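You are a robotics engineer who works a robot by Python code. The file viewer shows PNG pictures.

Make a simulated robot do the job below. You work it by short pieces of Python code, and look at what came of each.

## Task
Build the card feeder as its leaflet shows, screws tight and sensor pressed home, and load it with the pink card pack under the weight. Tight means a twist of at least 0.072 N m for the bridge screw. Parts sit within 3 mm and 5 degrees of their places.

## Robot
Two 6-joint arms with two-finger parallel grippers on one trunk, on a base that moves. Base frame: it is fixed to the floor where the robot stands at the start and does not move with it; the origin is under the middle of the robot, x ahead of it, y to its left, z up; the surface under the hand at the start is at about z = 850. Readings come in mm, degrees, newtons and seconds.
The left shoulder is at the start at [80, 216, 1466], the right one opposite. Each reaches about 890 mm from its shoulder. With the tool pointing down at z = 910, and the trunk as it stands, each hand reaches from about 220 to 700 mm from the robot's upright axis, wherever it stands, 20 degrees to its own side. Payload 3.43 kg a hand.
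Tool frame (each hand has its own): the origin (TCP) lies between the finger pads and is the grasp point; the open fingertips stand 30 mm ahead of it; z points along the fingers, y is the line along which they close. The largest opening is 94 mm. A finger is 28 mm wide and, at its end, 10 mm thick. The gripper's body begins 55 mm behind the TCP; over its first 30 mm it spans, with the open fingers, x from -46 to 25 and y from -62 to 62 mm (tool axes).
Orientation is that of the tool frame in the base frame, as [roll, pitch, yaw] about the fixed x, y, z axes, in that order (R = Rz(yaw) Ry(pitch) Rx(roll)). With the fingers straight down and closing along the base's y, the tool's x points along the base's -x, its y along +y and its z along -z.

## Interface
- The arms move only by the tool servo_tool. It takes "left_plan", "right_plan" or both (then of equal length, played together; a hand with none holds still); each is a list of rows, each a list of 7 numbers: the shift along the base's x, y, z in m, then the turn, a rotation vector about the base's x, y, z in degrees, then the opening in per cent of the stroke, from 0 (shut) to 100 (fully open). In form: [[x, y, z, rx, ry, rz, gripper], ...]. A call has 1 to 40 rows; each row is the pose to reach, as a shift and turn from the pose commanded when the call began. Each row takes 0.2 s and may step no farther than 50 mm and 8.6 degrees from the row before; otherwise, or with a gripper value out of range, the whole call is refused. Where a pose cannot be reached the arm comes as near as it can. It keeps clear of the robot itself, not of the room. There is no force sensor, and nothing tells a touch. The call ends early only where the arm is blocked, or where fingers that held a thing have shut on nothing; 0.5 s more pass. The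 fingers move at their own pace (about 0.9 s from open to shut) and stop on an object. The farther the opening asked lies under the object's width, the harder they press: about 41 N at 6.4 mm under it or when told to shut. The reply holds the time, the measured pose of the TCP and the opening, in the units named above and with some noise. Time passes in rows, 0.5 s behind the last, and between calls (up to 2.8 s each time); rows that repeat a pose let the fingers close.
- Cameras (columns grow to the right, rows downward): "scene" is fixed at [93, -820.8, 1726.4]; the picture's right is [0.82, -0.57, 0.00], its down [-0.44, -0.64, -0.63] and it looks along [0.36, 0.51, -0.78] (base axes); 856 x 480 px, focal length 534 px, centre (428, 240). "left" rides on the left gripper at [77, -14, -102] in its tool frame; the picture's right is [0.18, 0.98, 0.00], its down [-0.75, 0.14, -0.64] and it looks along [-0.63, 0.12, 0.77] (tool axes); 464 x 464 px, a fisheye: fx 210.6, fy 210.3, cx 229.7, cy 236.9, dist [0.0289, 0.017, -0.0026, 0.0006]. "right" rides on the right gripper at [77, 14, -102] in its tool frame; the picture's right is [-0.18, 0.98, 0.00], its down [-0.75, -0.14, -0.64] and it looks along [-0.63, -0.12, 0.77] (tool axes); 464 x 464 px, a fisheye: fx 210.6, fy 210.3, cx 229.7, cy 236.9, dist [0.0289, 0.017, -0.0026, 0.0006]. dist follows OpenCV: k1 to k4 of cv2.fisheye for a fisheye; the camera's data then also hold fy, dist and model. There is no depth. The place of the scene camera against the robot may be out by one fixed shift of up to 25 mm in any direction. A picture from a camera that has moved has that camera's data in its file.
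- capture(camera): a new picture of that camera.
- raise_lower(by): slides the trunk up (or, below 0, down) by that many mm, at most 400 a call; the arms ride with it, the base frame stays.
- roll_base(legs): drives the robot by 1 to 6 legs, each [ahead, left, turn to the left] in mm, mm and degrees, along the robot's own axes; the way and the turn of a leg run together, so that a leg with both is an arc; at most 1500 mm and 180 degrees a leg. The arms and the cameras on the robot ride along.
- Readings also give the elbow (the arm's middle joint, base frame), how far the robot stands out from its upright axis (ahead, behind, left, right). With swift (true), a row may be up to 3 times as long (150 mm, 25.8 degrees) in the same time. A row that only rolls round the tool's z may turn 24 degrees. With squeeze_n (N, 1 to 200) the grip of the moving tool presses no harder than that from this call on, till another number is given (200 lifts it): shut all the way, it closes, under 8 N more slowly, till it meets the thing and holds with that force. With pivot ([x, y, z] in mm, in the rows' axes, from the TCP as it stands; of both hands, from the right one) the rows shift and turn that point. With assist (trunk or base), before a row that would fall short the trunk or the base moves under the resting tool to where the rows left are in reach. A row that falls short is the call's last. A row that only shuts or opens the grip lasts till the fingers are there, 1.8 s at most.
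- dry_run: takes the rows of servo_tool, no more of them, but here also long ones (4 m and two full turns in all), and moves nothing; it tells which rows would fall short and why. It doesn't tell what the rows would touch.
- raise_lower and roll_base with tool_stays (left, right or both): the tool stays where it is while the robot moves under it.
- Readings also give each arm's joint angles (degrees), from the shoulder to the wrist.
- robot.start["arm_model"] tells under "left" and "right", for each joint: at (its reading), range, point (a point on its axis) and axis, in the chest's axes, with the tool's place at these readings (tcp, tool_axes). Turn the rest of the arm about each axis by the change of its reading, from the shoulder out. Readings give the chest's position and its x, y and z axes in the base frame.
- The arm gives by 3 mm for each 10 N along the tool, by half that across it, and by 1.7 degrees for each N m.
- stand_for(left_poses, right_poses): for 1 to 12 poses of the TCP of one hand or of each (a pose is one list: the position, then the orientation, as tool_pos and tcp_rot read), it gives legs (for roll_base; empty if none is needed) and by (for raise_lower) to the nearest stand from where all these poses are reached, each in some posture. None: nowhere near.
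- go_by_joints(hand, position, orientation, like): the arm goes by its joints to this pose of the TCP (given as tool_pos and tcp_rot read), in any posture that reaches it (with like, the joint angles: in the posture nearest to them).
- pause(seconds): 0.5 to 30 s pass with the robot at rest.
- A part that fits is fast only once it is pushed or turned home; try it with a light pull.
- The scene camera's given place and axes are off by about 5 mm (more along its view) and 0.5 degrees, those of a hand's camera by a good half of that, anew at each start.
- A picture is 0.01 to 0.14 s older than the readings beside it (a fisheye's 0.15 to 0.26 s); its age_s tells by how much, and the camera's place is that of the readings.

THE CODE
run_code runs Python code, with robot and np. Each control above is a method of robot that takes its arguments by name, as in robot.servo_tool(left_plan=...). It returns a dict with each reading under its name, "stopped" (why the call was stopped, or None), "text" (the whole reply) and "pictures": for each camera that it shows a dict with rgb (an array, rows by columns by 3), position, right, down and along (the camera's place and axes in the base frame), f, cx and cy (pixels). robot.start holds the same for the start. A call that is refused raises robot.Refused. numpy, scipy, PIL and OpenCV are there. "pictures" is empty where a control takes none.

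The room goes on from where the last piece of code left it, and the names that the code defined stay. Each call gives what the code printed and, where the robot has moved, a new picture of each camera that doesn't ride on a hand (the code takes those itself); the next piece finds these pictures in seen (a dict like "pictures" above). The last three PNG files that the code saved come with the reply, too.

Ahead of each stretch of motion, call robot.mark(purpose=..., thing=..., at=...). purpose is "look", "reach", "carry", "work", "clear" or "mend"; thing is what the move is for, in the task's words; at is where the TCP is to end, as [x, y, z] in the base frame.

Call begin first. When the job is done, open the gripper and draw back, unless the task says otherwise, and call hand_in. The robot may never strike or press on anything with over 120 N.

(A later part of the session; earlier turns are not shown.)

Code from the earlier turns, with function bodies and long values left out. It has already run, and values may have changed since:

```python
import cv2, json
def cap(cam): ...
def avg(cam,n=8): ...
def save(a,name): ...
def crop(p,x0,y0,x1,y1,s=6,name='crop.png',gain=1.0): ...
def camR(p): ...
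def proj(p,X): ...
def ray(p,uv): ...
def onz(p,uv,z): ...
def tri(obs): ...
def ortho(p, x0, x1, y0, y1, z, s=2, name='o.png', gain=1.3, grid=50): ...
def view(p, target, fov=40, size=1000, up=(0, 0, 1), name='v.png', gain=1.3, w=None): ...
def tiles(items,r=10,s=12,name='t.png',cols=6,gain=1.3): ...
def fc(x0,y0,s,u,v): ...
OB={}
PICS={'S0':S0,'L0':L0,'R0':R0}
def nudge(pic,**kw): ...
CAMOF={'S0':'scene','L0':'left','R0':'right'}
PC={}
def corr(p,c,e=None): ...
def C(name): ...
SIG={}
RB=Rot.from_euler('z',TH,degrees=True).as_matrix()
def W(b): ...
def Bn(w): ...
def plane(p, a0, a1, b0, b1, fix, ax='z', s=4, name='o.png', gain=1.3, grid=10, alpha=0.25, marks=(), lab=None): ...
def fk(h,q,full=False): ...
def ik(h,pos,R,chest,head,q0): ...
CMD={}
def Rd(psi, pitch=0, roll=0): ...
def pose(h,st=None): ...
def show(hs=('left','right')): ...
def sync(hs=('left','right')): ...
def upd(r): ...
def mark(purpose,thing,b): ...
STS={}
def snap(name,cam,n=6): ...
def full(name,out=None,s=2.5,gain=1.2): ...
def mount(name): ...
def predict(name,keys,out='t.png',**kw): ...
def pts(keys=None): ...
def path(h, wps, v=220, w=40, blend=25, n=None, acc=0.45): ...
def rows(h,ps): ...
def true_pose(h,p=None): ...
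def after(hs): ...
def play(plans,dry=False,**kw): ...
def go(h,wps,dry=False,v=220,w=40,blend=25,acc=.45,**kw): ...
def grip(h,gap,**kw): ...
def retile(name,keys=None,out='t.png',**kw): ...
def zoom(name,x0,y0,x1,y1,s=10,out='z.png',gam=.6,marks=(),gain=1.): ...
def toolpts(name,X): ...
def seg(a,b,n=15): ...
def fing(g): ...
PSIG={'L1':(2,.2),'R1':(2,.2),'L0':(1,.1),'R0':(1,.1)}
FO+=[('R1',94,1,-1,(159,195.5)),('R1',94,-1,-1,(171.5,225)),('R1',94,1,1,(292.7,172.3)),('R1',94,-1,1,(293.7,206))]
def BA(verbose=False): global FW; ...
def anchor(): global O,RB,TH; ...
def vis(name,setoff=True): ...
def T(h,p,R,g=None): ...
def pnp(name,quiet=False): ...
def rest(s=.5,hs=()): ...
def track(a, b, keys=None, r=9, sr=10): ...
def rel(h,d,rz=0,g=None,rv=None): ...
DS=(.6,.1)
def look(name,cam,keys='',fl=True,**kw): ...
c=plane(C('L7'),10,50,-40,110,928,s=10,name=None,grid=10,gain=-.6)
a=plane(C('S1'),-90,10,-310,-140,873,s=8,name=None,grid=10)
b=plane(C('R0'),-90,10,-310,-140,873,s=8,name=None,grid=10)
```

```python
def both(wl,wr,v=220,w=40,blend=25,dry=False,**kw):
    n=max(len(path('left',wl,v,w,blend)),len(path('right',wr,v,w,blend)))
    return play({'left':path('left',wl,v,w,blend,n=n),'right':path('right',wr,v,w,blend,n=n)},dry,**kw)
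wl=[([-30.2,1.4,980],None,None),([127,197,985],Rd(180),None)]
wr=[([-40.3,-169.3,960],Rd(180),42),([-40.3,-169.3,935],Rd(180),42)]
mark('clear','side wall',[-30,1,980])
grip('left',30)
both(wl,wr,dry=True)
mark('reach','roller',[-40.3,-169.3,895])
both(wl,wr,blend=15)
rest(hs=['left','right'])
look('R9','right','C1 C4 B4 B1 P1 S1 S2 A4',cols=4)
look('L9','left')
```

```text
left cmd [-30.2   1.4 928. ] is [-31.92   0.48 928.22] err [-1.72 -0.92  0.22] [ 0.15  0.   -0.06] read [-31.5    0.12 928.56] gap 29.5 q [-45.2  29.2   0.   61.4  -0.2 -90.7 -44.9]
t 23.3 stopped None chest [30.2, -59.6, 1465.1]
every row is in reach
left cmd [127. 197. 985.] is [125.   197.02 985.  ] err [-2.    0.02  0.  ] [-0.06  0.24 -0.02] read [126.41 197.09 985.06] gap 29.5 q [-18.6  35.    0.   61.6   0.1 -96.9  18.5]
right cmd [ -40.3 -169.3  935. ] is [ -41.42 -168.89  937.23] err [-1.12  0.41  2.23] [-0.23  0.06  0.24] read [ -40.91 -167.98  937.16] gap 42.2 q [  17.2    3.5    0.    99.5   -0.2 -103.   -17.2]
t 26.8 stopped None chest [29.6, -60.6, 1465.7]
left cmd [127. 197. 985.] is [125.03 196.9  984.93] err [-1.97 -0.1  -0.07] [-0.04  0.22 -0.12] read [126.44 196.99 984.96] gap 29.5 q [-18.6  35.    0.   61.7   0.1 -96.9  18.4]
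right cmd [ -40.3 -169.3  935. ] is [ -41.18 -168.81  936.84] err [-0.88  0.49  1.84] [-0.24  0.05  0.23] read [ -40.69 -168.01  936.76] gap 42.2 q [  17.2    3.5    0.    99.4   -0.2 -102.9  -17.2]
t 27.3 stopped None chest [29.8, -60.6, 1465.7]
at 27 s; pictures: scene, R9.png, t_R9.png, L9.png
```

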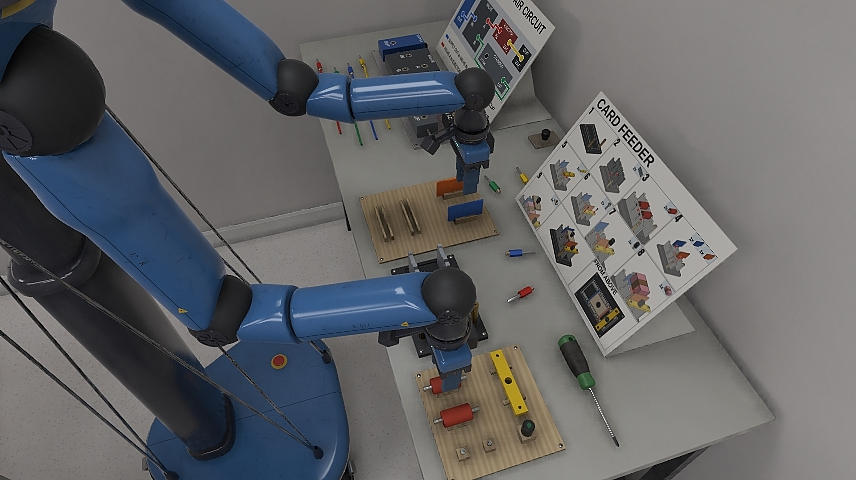

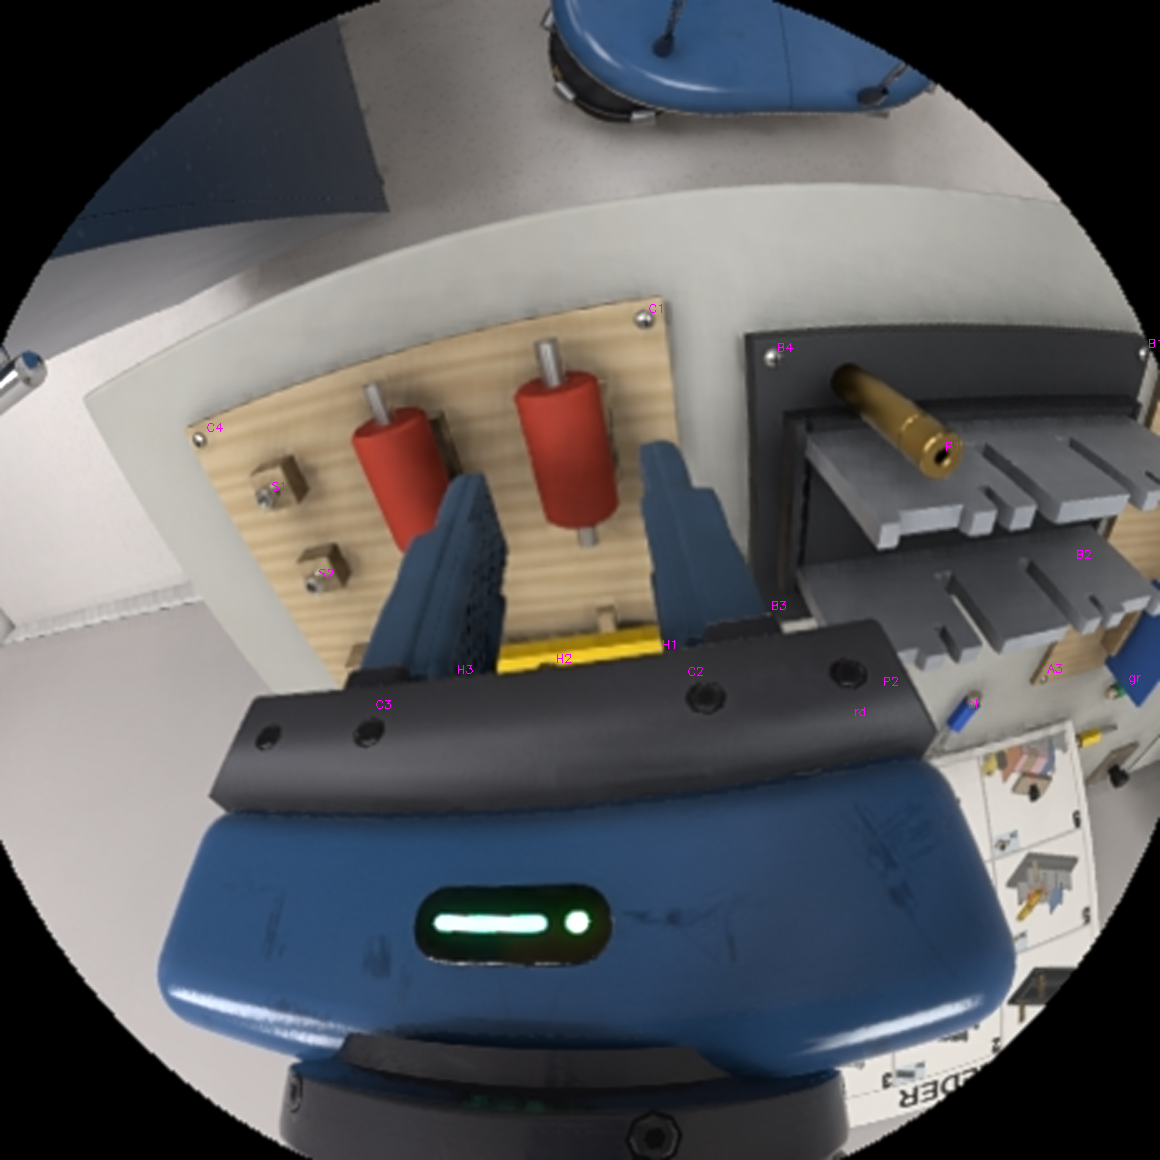

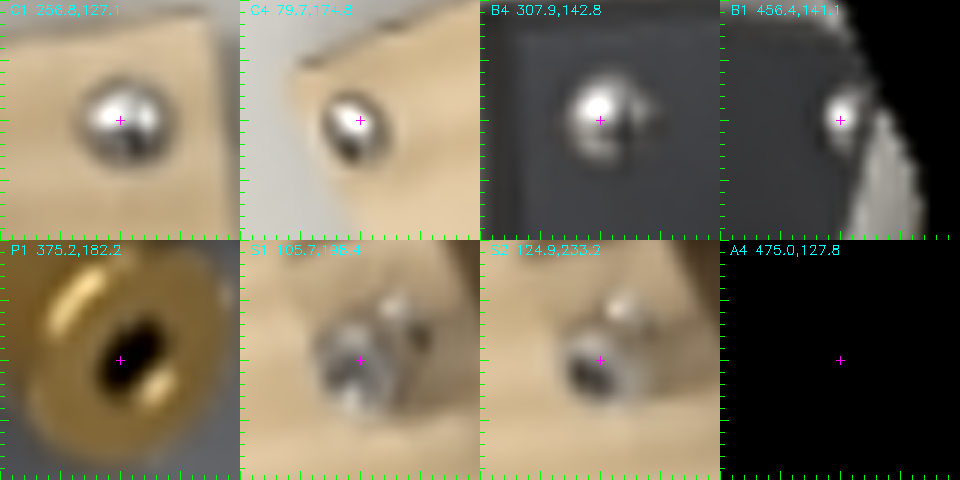

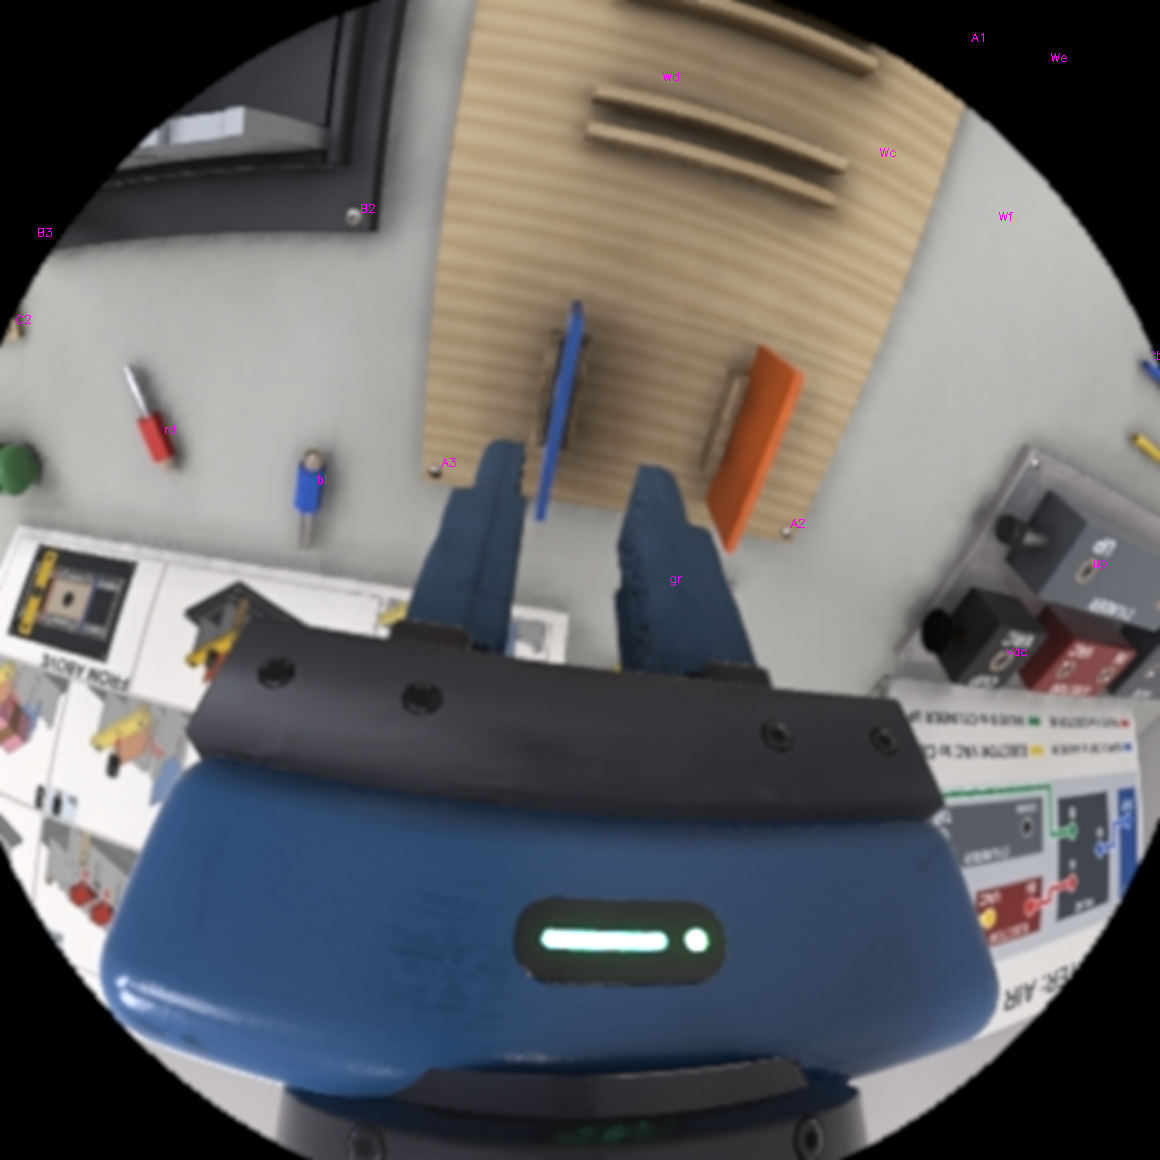

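```python
nudge('R9',C1=(.6,.2),C4=(-.3,.6),B4=(.6,-.2),B1=(.6,0),P1=(1.3,.2),S1=(-.6,.8),S2=(-.6,1),A4=None)
predict('L9','B2 A2 A3 up vac'.split(),'t1.png')
_=zoom('R9',170,165,290,235,10,'z2.png',marks=proj(C('R9'),toolpts('R9',[[a*13.6,b*22,30] for a in (1,-1) for b in (1,-1)])))
pnp('R9'); _=vis('R9',False)
a=plane(C('R9'),-90,10,-310,-140,871,s=8,name=None,grid=10)
b=plane(C('R9'),-45,45,-95,75,928,s=8,name=None,grid=10); save(np.vstack([a,b]),'o2.png')
```

```text
C1(-0.2,-0.2) C4(-0.1,-0.1) B4(0.1,0.3) B1(0.1,-0.1) P1(-0.1,0.1) S1(0.3,-0.2) S2(0.5,-0.3)
R9 seen tcp [ -41.02 -169.21  935.79] psi 180.18 lean [-0.1  -0.17] tip [ -41.07 -169.3   905.79] | vs reading [ 0.16 -0.4  -1.05] [ 0.07  0.05 -0.06]
at 27 s; pictures: t1.png, z2.png, o2.png
```

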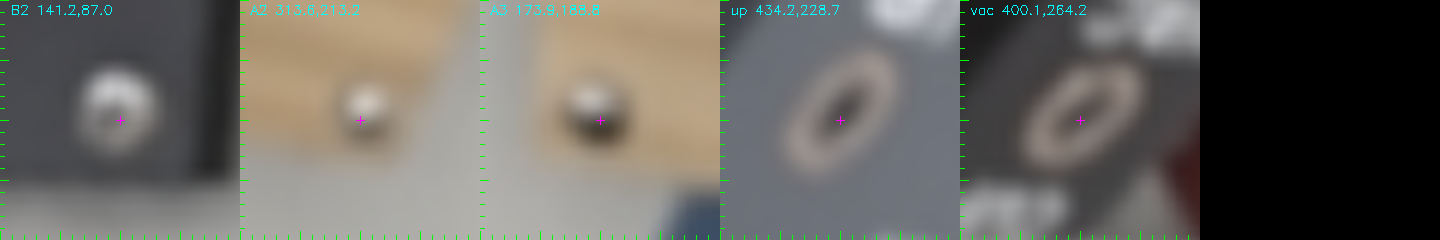

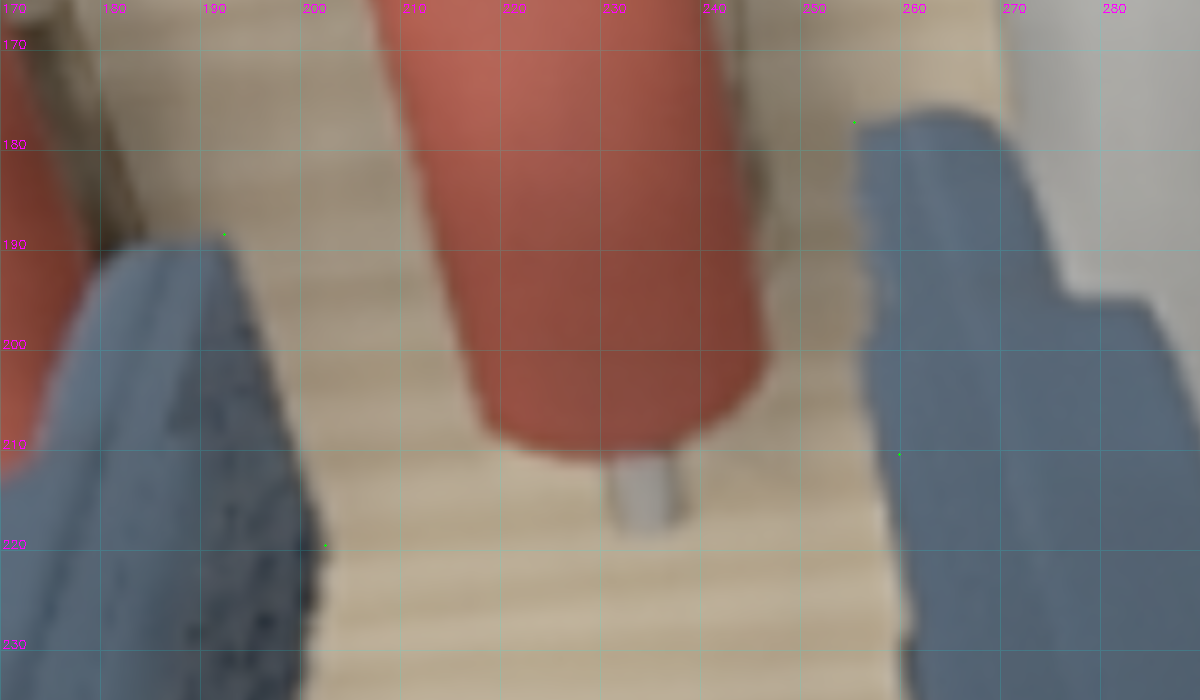

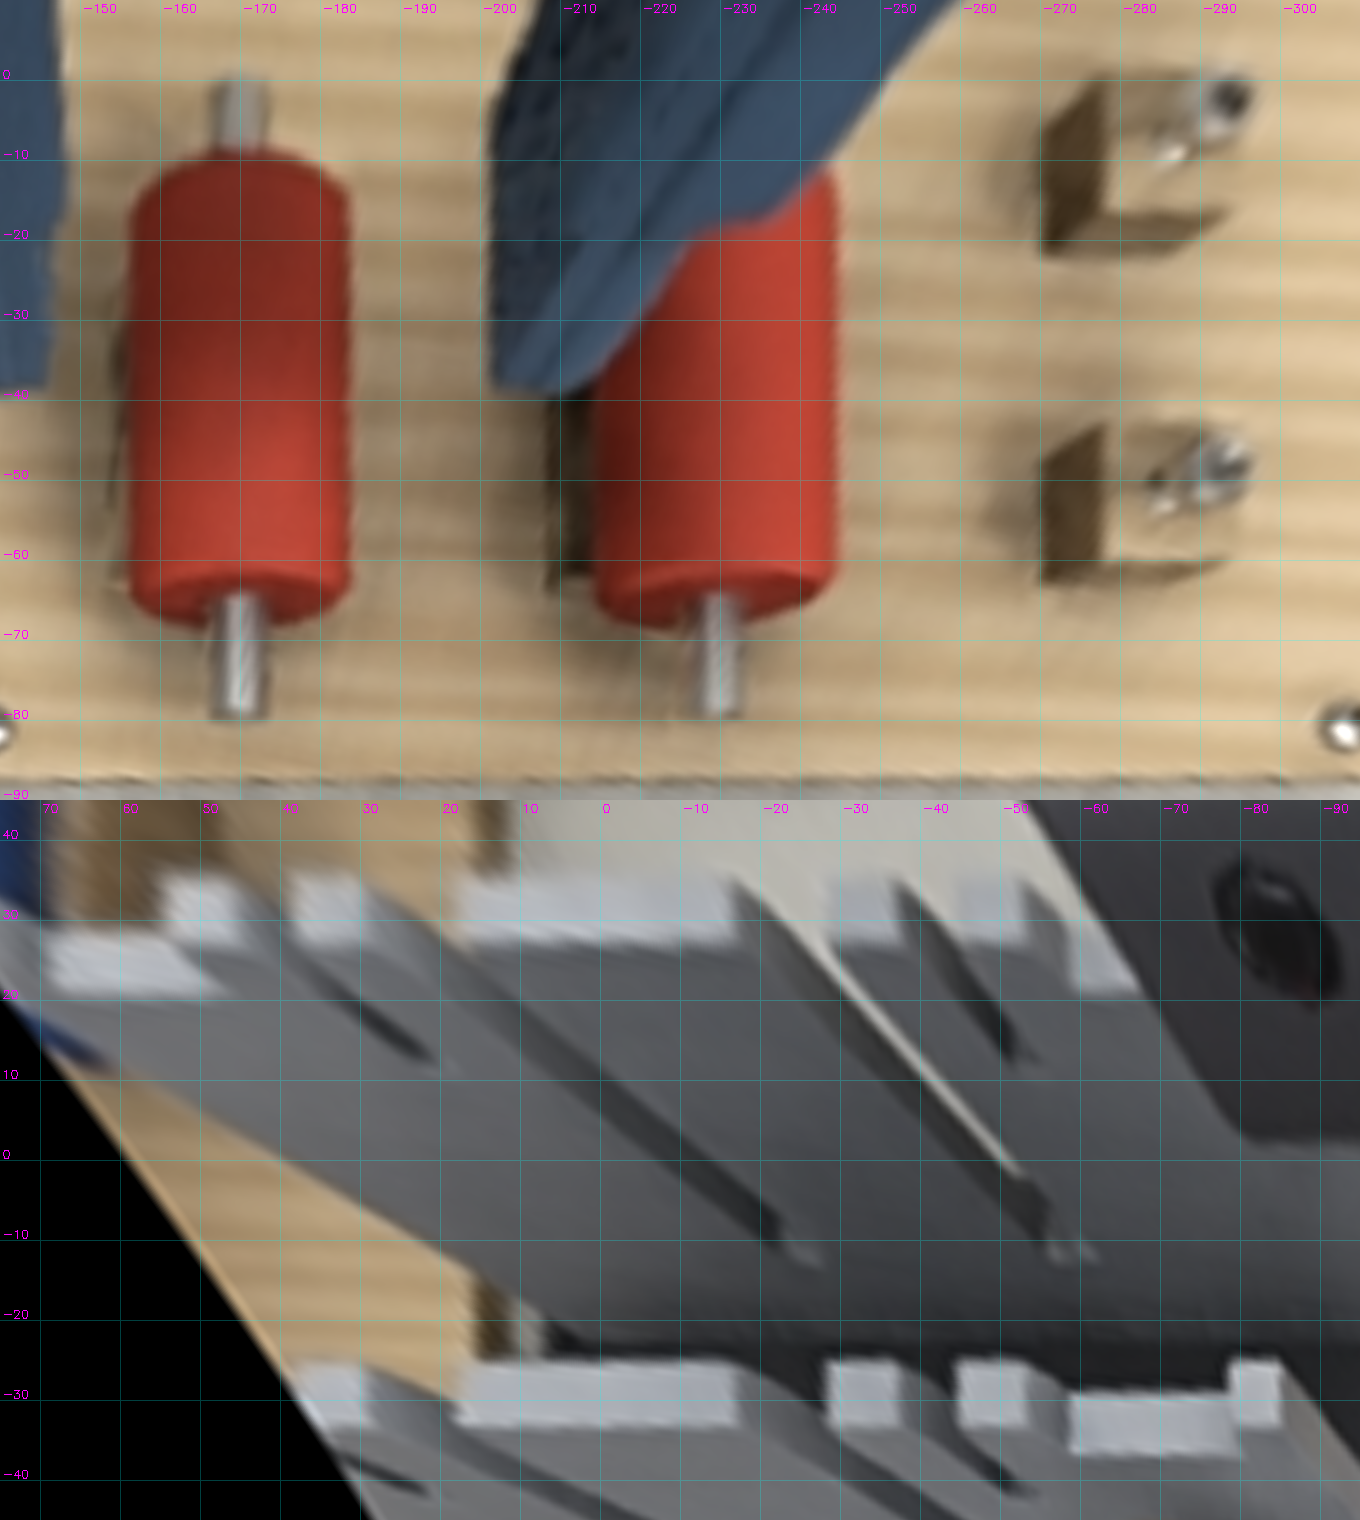

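```python
nudge('L9',B2=(-.3,-.8),A2=(.4,-.7),A3=(-.3,-.6),up=(0,-.6),vac=(.2,-.4))
FO+=[('R9',42.1,1,-1,(192.7,188.3)),('R9',42.1,-1,-1,(202.7,220)),('R9',42.1,1,1,(255.4,177.5))]
BA(); pts('B1 B2 B3 B4 P1 P2 S1 S2 H1 H2 H3'); _=vis('R9'); _=vis('L9')
def intool(name,uv,ax,val):
    p,R=true_pose(CAMOF[name],corr(PICS[name],PC[name])); c=C(name)
    o=R.T@(Bn(c['position'])-p); d=R.T@RB.T@ray(c,uv); return o+d*(val-o[ax])/d[ax]
for uv in [(270,179),(276,195),(285,195),(256,199),(256.5,196),(259.5,228)]: print(uv,intool('R9',uv,0,13.8))
mark('reach','roller',[-40,-170,895])
go('right',[T('right',[-40,-170,895.5],Rd(180))],v=100)
grip('right',0)
mark('carry','roller',[.7,23.2,912])
go('right',[T('right',[-40,-170,982],Rd(180)),T('right',[.7,23.2,982],Rd(180)),T('right',[.7,23.2,970],Rd(180))],v=180,blend=25)
rest(hs=['right'])
look('R10','right','C1 B4 B1 P1 A4 A1',cols=6)
```

```text
cost 45.56902081353266 273 FW [ 0.84 -0.17 13.59 30.  ] [0.18 0.38 0.19 0.3 ]
scene [  8.99 -13.99  -9.11   0.88  -0.24   0.08] [2.48 2.34 2.   0.12 0.13 0.1 ] 
left [ 0.83  3.43  5.07 -0.04 -0.05 -0.3 ] [0.26 0.55 0.7  0.11 0.09 0.08] [-5.62  1.91  1.69]
right [ 1.16  2.43  1.41 -0.17 -0.12  0.09] [0.3  0.58 0.71 0.14 0.1  0.09] [-2.93  0.63 -0.48]
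B1 [-60.93  95.31 861.53]; B2 [ 61.06  95.15 861.53]; B3 [ 60.99 -95.34 861.54]; B4 [-60.69 -95.26 861.53]; P1 [-49.42 -65.56 923.15]; P2 [ 50.46 -65.28 923.14]; S1 [ -49.86 -289.94  874.  ]; S2 [  -4.76 -290.44  874.01]; H1 [  65.41 -149.49  872.42]; H2 [  65.65 -199.49  872.41]; H3 [  65.58 -249.63  872.4 ]; 
R9 seen tcp [ -41.15 -169.06  936.23] psi 180.19 lean [-0.07 -0.2 ] tip [ -41.18 -169.17  906.23] | vs reading [ 0.03 -0.25 -0.61] [ 0.03  0.03 -0.04]
L9 seen tcp [125.38 197.02 984.92] psi 179.87 lean [-0.19 -0.02] tip [125.28 197.01 954.92] | vs reading [ 0.35  0.11 -0.02] [ 0.02 -0.03 -0.01]
(270, 179) [13.8  30.87 23.29]
(276, 195) [13.8  30.77  1.76]
(285, 195) [13.8  35.63  0.37]
(256, 199) [13.8  19.29  0.61]
(256.5, 196) [13.8  19.92  3.86]
(259.5, 228) [ 13.8   18.24 -25.49]
right cmd [ -39.15 -170.24  894.27] is [ -40.16 -170.15  895.4 ] err [-1.01  0.09  1.14] [0.08 0.12 0.37] read [ -39.52 -170.37  895.46] gap 42.2 q [ 17.6   3.6   0.   92.    0.3 -95.7 -17.5]
t 28.5 stopped None chest [29.8, -60.6, 1465.7]
right cmd [ -39.15 -170.24  894.27] is [ -39.43 -170.41  896.49] err [-0.27 -0.17  2.23] [0.08 0.04 0.02] read [ -39.33 -170.31  895.86] gap 26.5 q [ 17.6   3.6   0.   92.    0.3 -95.7 -17.2]
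t 29.5 stopped None chest [29.6, -60.3, 1465.7]
right cmd [  1.55  22.96 968.77] is [  1.48  24.36 971.14] err [-0.06  1.4   2.37] [ 0.12  0.03 -0.03] read [  0.74  23.6  969.86] gap 26.5 q [ -11.2    9.4    0.    98.2    0.4 -107.5   11.7]
t 32.1 stopped None chest [29.6, -61.1, 1465.7]
right cmd [  1.55  22.96 968.77] is [  1.39  24.47 971.29] err [-0.16  1.51  2.52] [ 0.08  0.03 -0.03] read [  0.71  23.69 970.06] gap 26.5 q [ -11.2    9.4    0.    98.2    0.3 -107.6   11.7]
t 32.6 stopped None chest [29.8, -60.7, 1465.7]
at 33 s; pictures: scene, R10.png, t_R10.png
```

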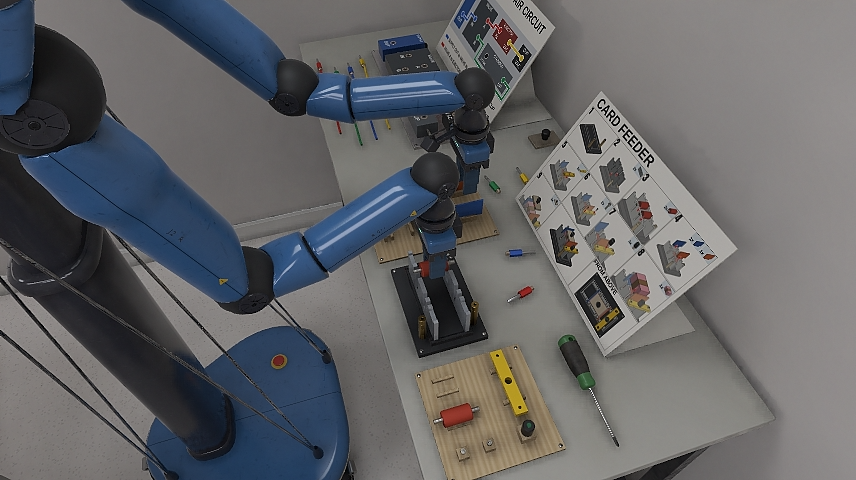

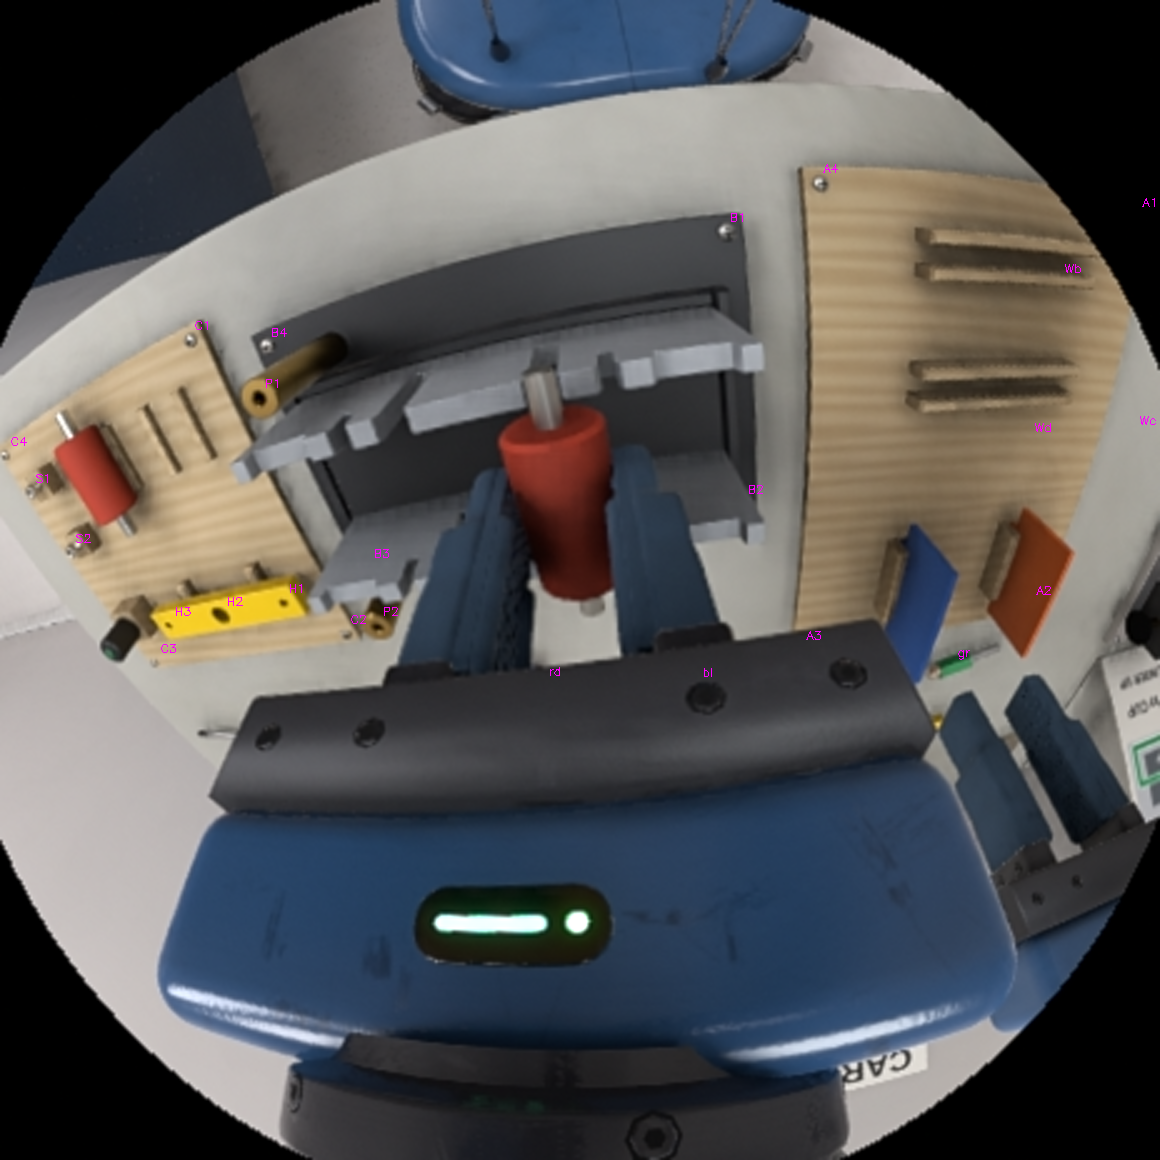

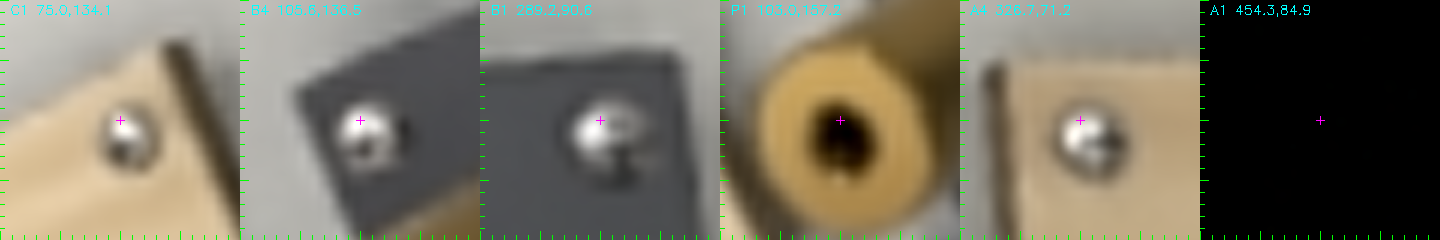

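```python
nudge('R10',C1=(.8,1.3),B4=(.6,1.4),B1=(.9,1.6),P1=(.4,1.8),A4=(1,1.7),A1=None)
pnp('R10'); _=vis('R10')
predict('R10','P2 H1 H2 H3 C2 C3'.split(),'t1.png')
a=plane(C('R10'),-50,50,-90,90,946,s=8,name=None,grid=10)
b=plane(C('R10'),-45,45,-90,90,928.4,s=8,name=None,grid=10); save(np.vstack([a,b]),'o2.png')
```

```text
C1(-0.3,-0.1) B4(-0.1,-0.1) B1(-0.1,0.0) P1(0.1,-0.0) A4(-0.1,-0.2)
R10 seen tcp [  0.06  24.22 970.31] psi 179.79 lean [-0.08  0.21] tip [  0.02  24.34 940.31] | vs reading [-1.32 -0.24 -0.98] [-0.07  0.12  0.  ]
at 33 s; pictures: t1.png, o2.png
```

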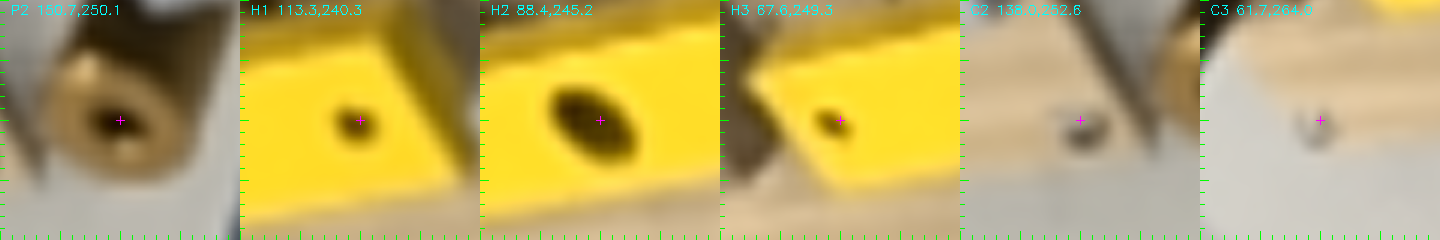

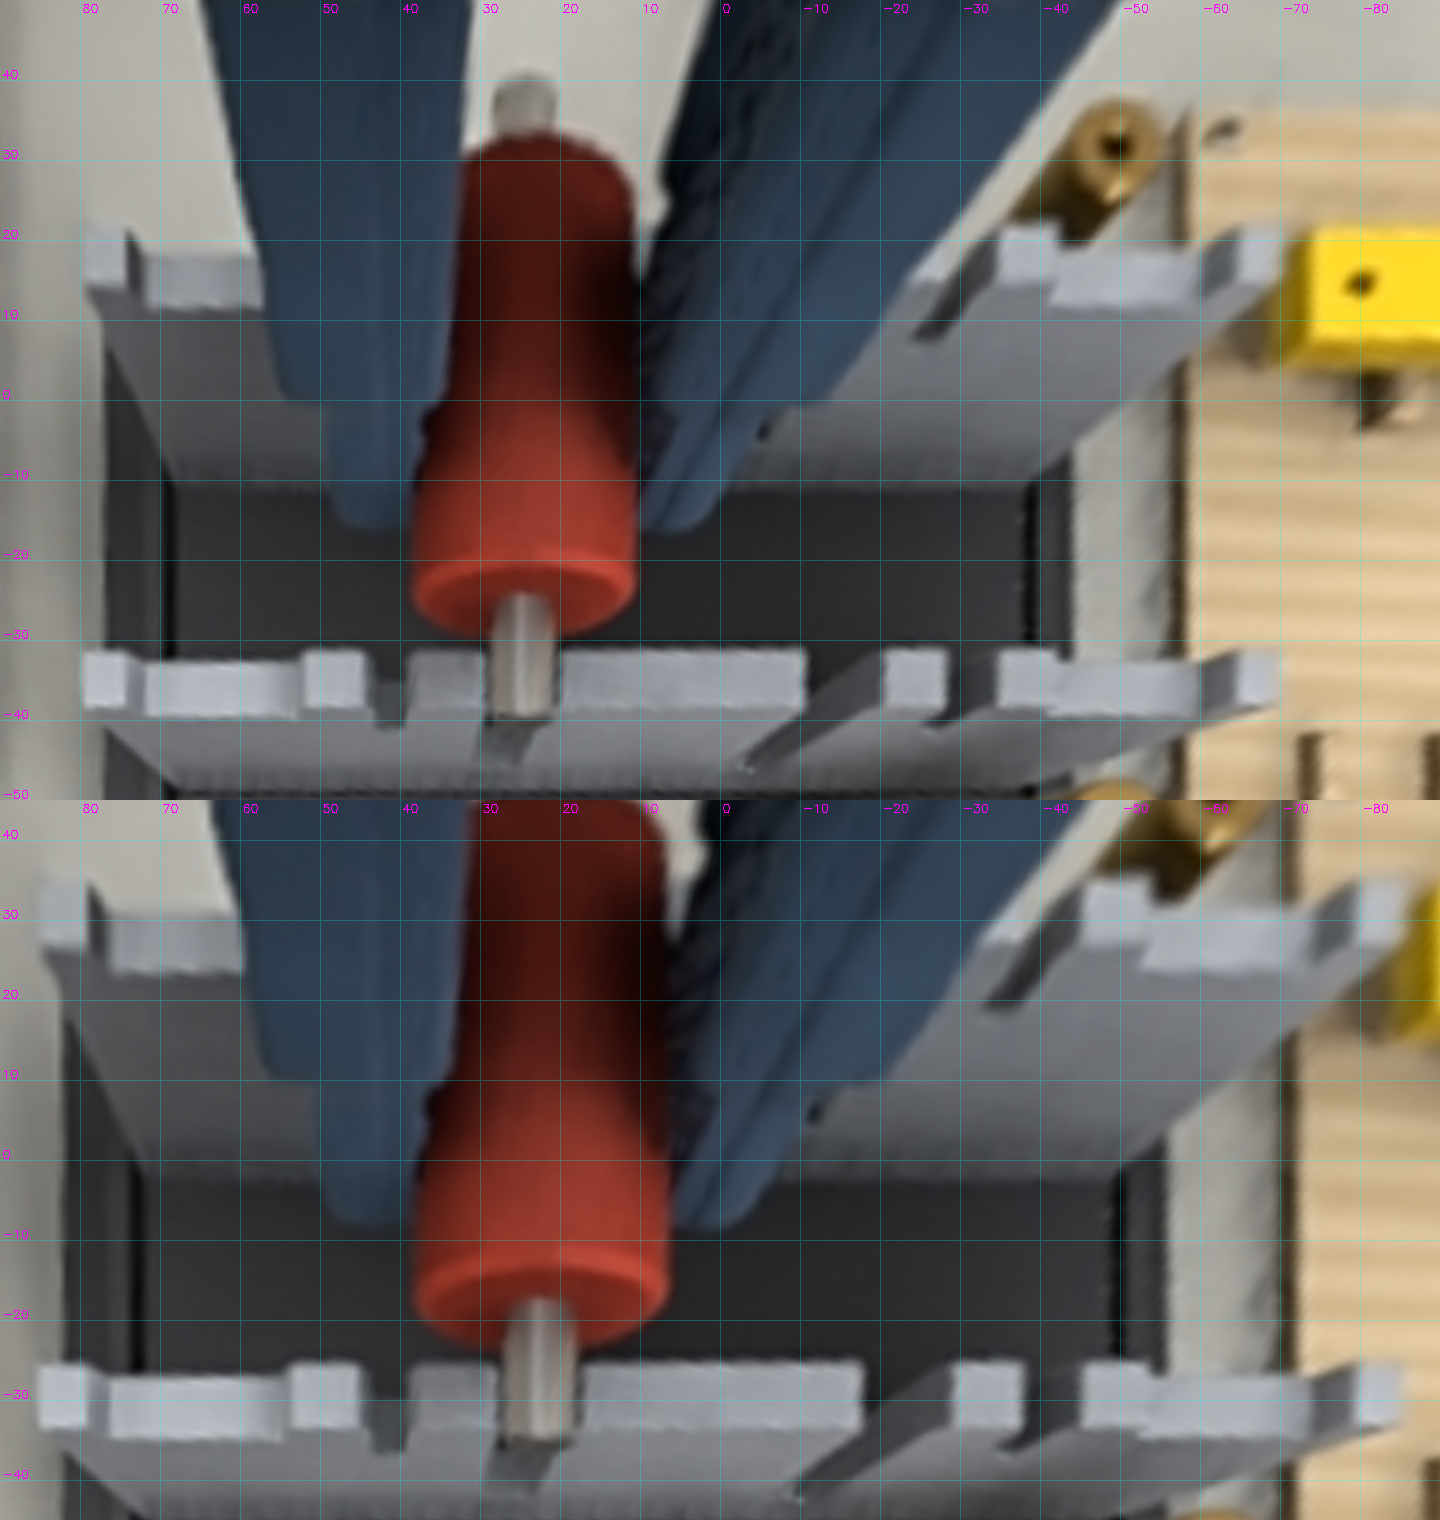

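```python
nudge('R10',P2=(-.1,.3),H1=(-.4,.3),H2=(-.5,.4),H3=(-.6,.3),C2=(.3,.7),C3=(-.3,.6))
go('right',[rel('right',[.7,-1.7,-4]),rel('right',[.7,-1.7,-58.3])],v=70)
rest(hs=['right'])
def look(name,cam,keys='',fl=True,**kw):
    snap(name,cam); PSIG[name]=DS; STS[name]['cmd']=(W(CMD[cam][0]),RB@CMD[cam][1]); PC[name]=np.zeros(6)
    if fl: full(name)
    if keys: predict(name,keys.split(),'t_'+name+'.png',**kw)
look('R11','right','C1 B4 B1 P1 A4')
```

```text
right cmd [  2.25  21.26 910.47] is [  1.24  21.88 918.43] err [-1.01  0.62  7.96] [ 0.12 -0.02  0.05] read [  1.34  23.36 917.76] gap 26.5 q [-10.8   8.9   0.   89.2   0.5 -98.1  11.1]
t 34.3 stopped None chest [27.0, -59.5, 1465.6]
right cmd [  2.25  21.26 910.47] is [  1.31  21.97 918.38] err [-0.94  0.71  7.91] [ 0.13 -0.    0.03] read [  1.34  23.36 917.76] gap 26.5 q [-10.8   8.8   0.   89.4   0.5 -98.2  11.2]
t 34.8 stopped None chest [27.5, -59.7, 1465.3]
at 35 s; pictures: scene, R11.png, t_R11.png
```

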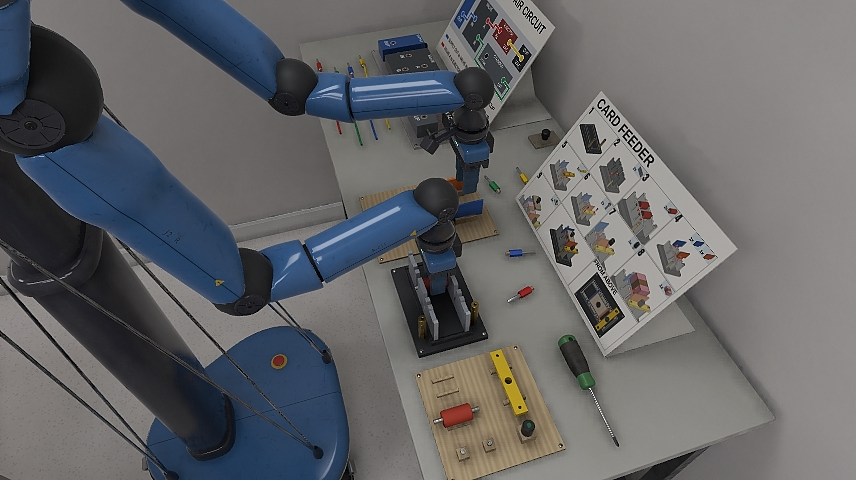

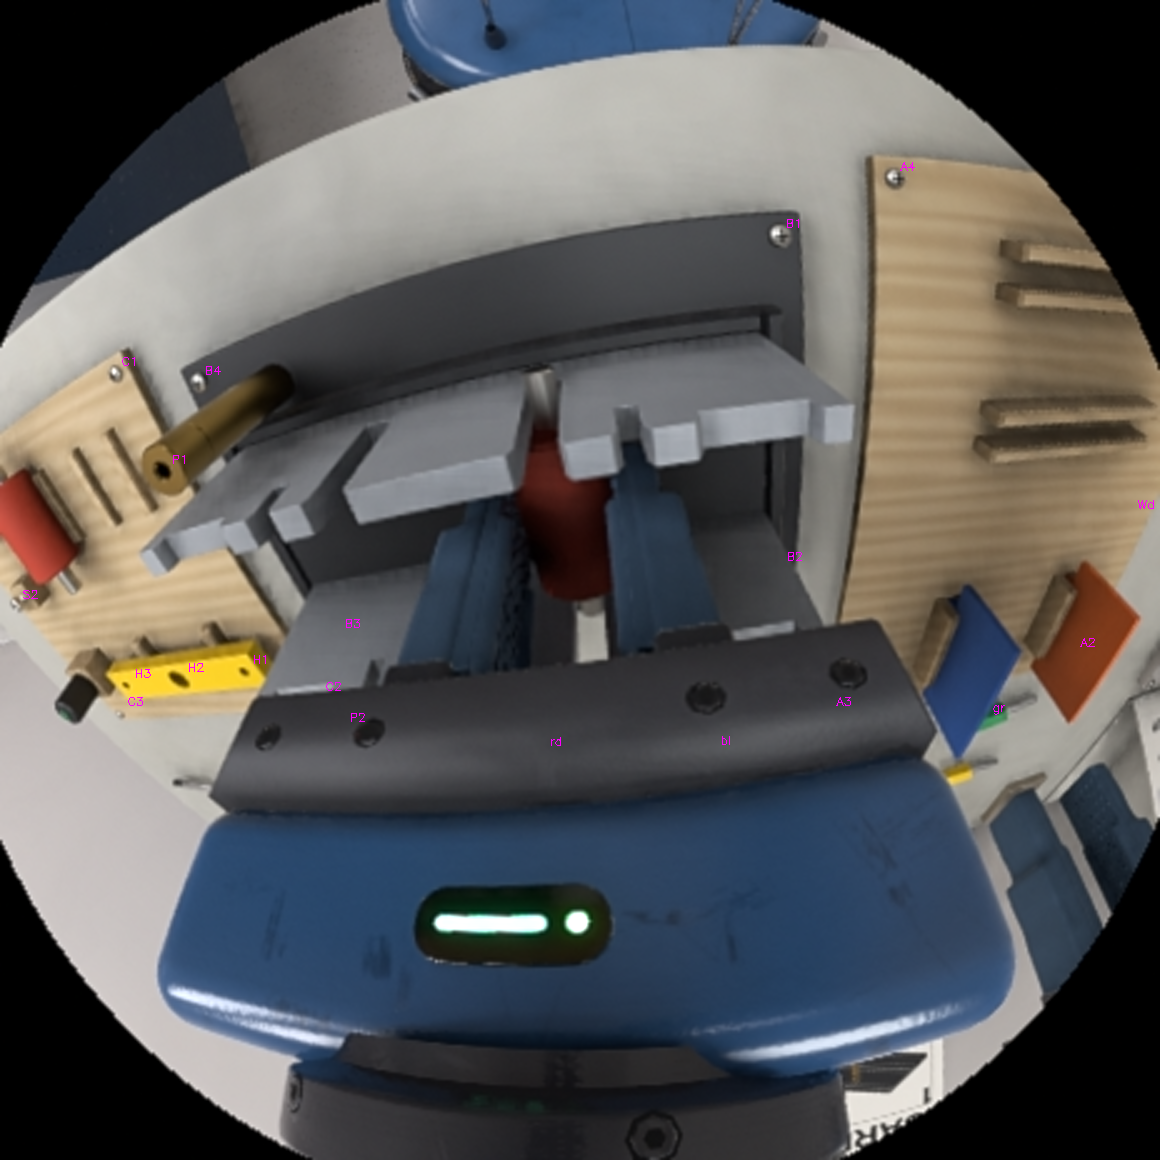

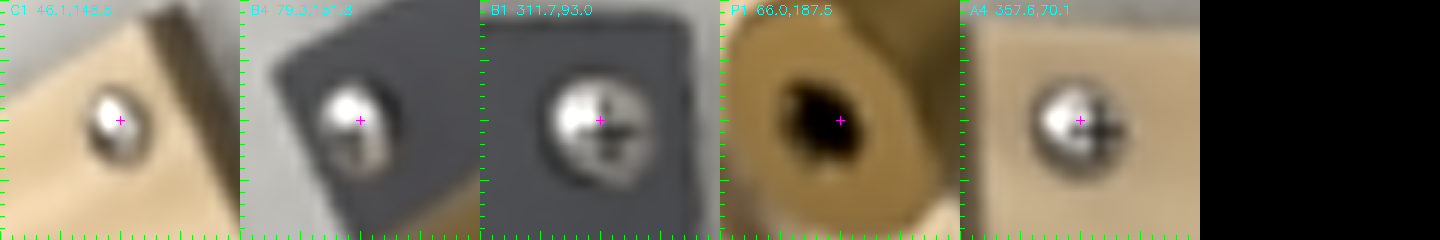

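```python
nudge('R11',C1=(0,.5),B4=(-.2,.7),B1=(-.2,.9),P1=(-1.4,.2),A4=(-.2,.6))
pnp('R11'); _=vis('R11',False)
ims=[plane(C(n),865,935,-50,50,u,ax='u',s=8,name=None,grid=10) for n,u in [('R11',-33.6),('R9',-33.6),('R9',26.8),('L8',26.8)]]
save(np.vstack([np.hstack(ims[:2]),np.hstack(ims[2:])]),'o2.png')
_=zoom('R11',120,130,260,220,10,'z2.png',gam=.8)
```

```text
C1(-0.5,-0.3) B4(-0.4,-0.4) B1(-0.1,-0.3) P1(0.4,0.2) A4(0.1,0.0)
R11 seen tcp [  1.21  22.59 917.73] psi 179.95 lean [-0.11  0.29] tip [  1.16  22.75 887.73] | vs reading [-0.09  0.63 -0.65] [-0.04  0.18  0.11]
at 35 s; pictures: o2.png, z2.png
```

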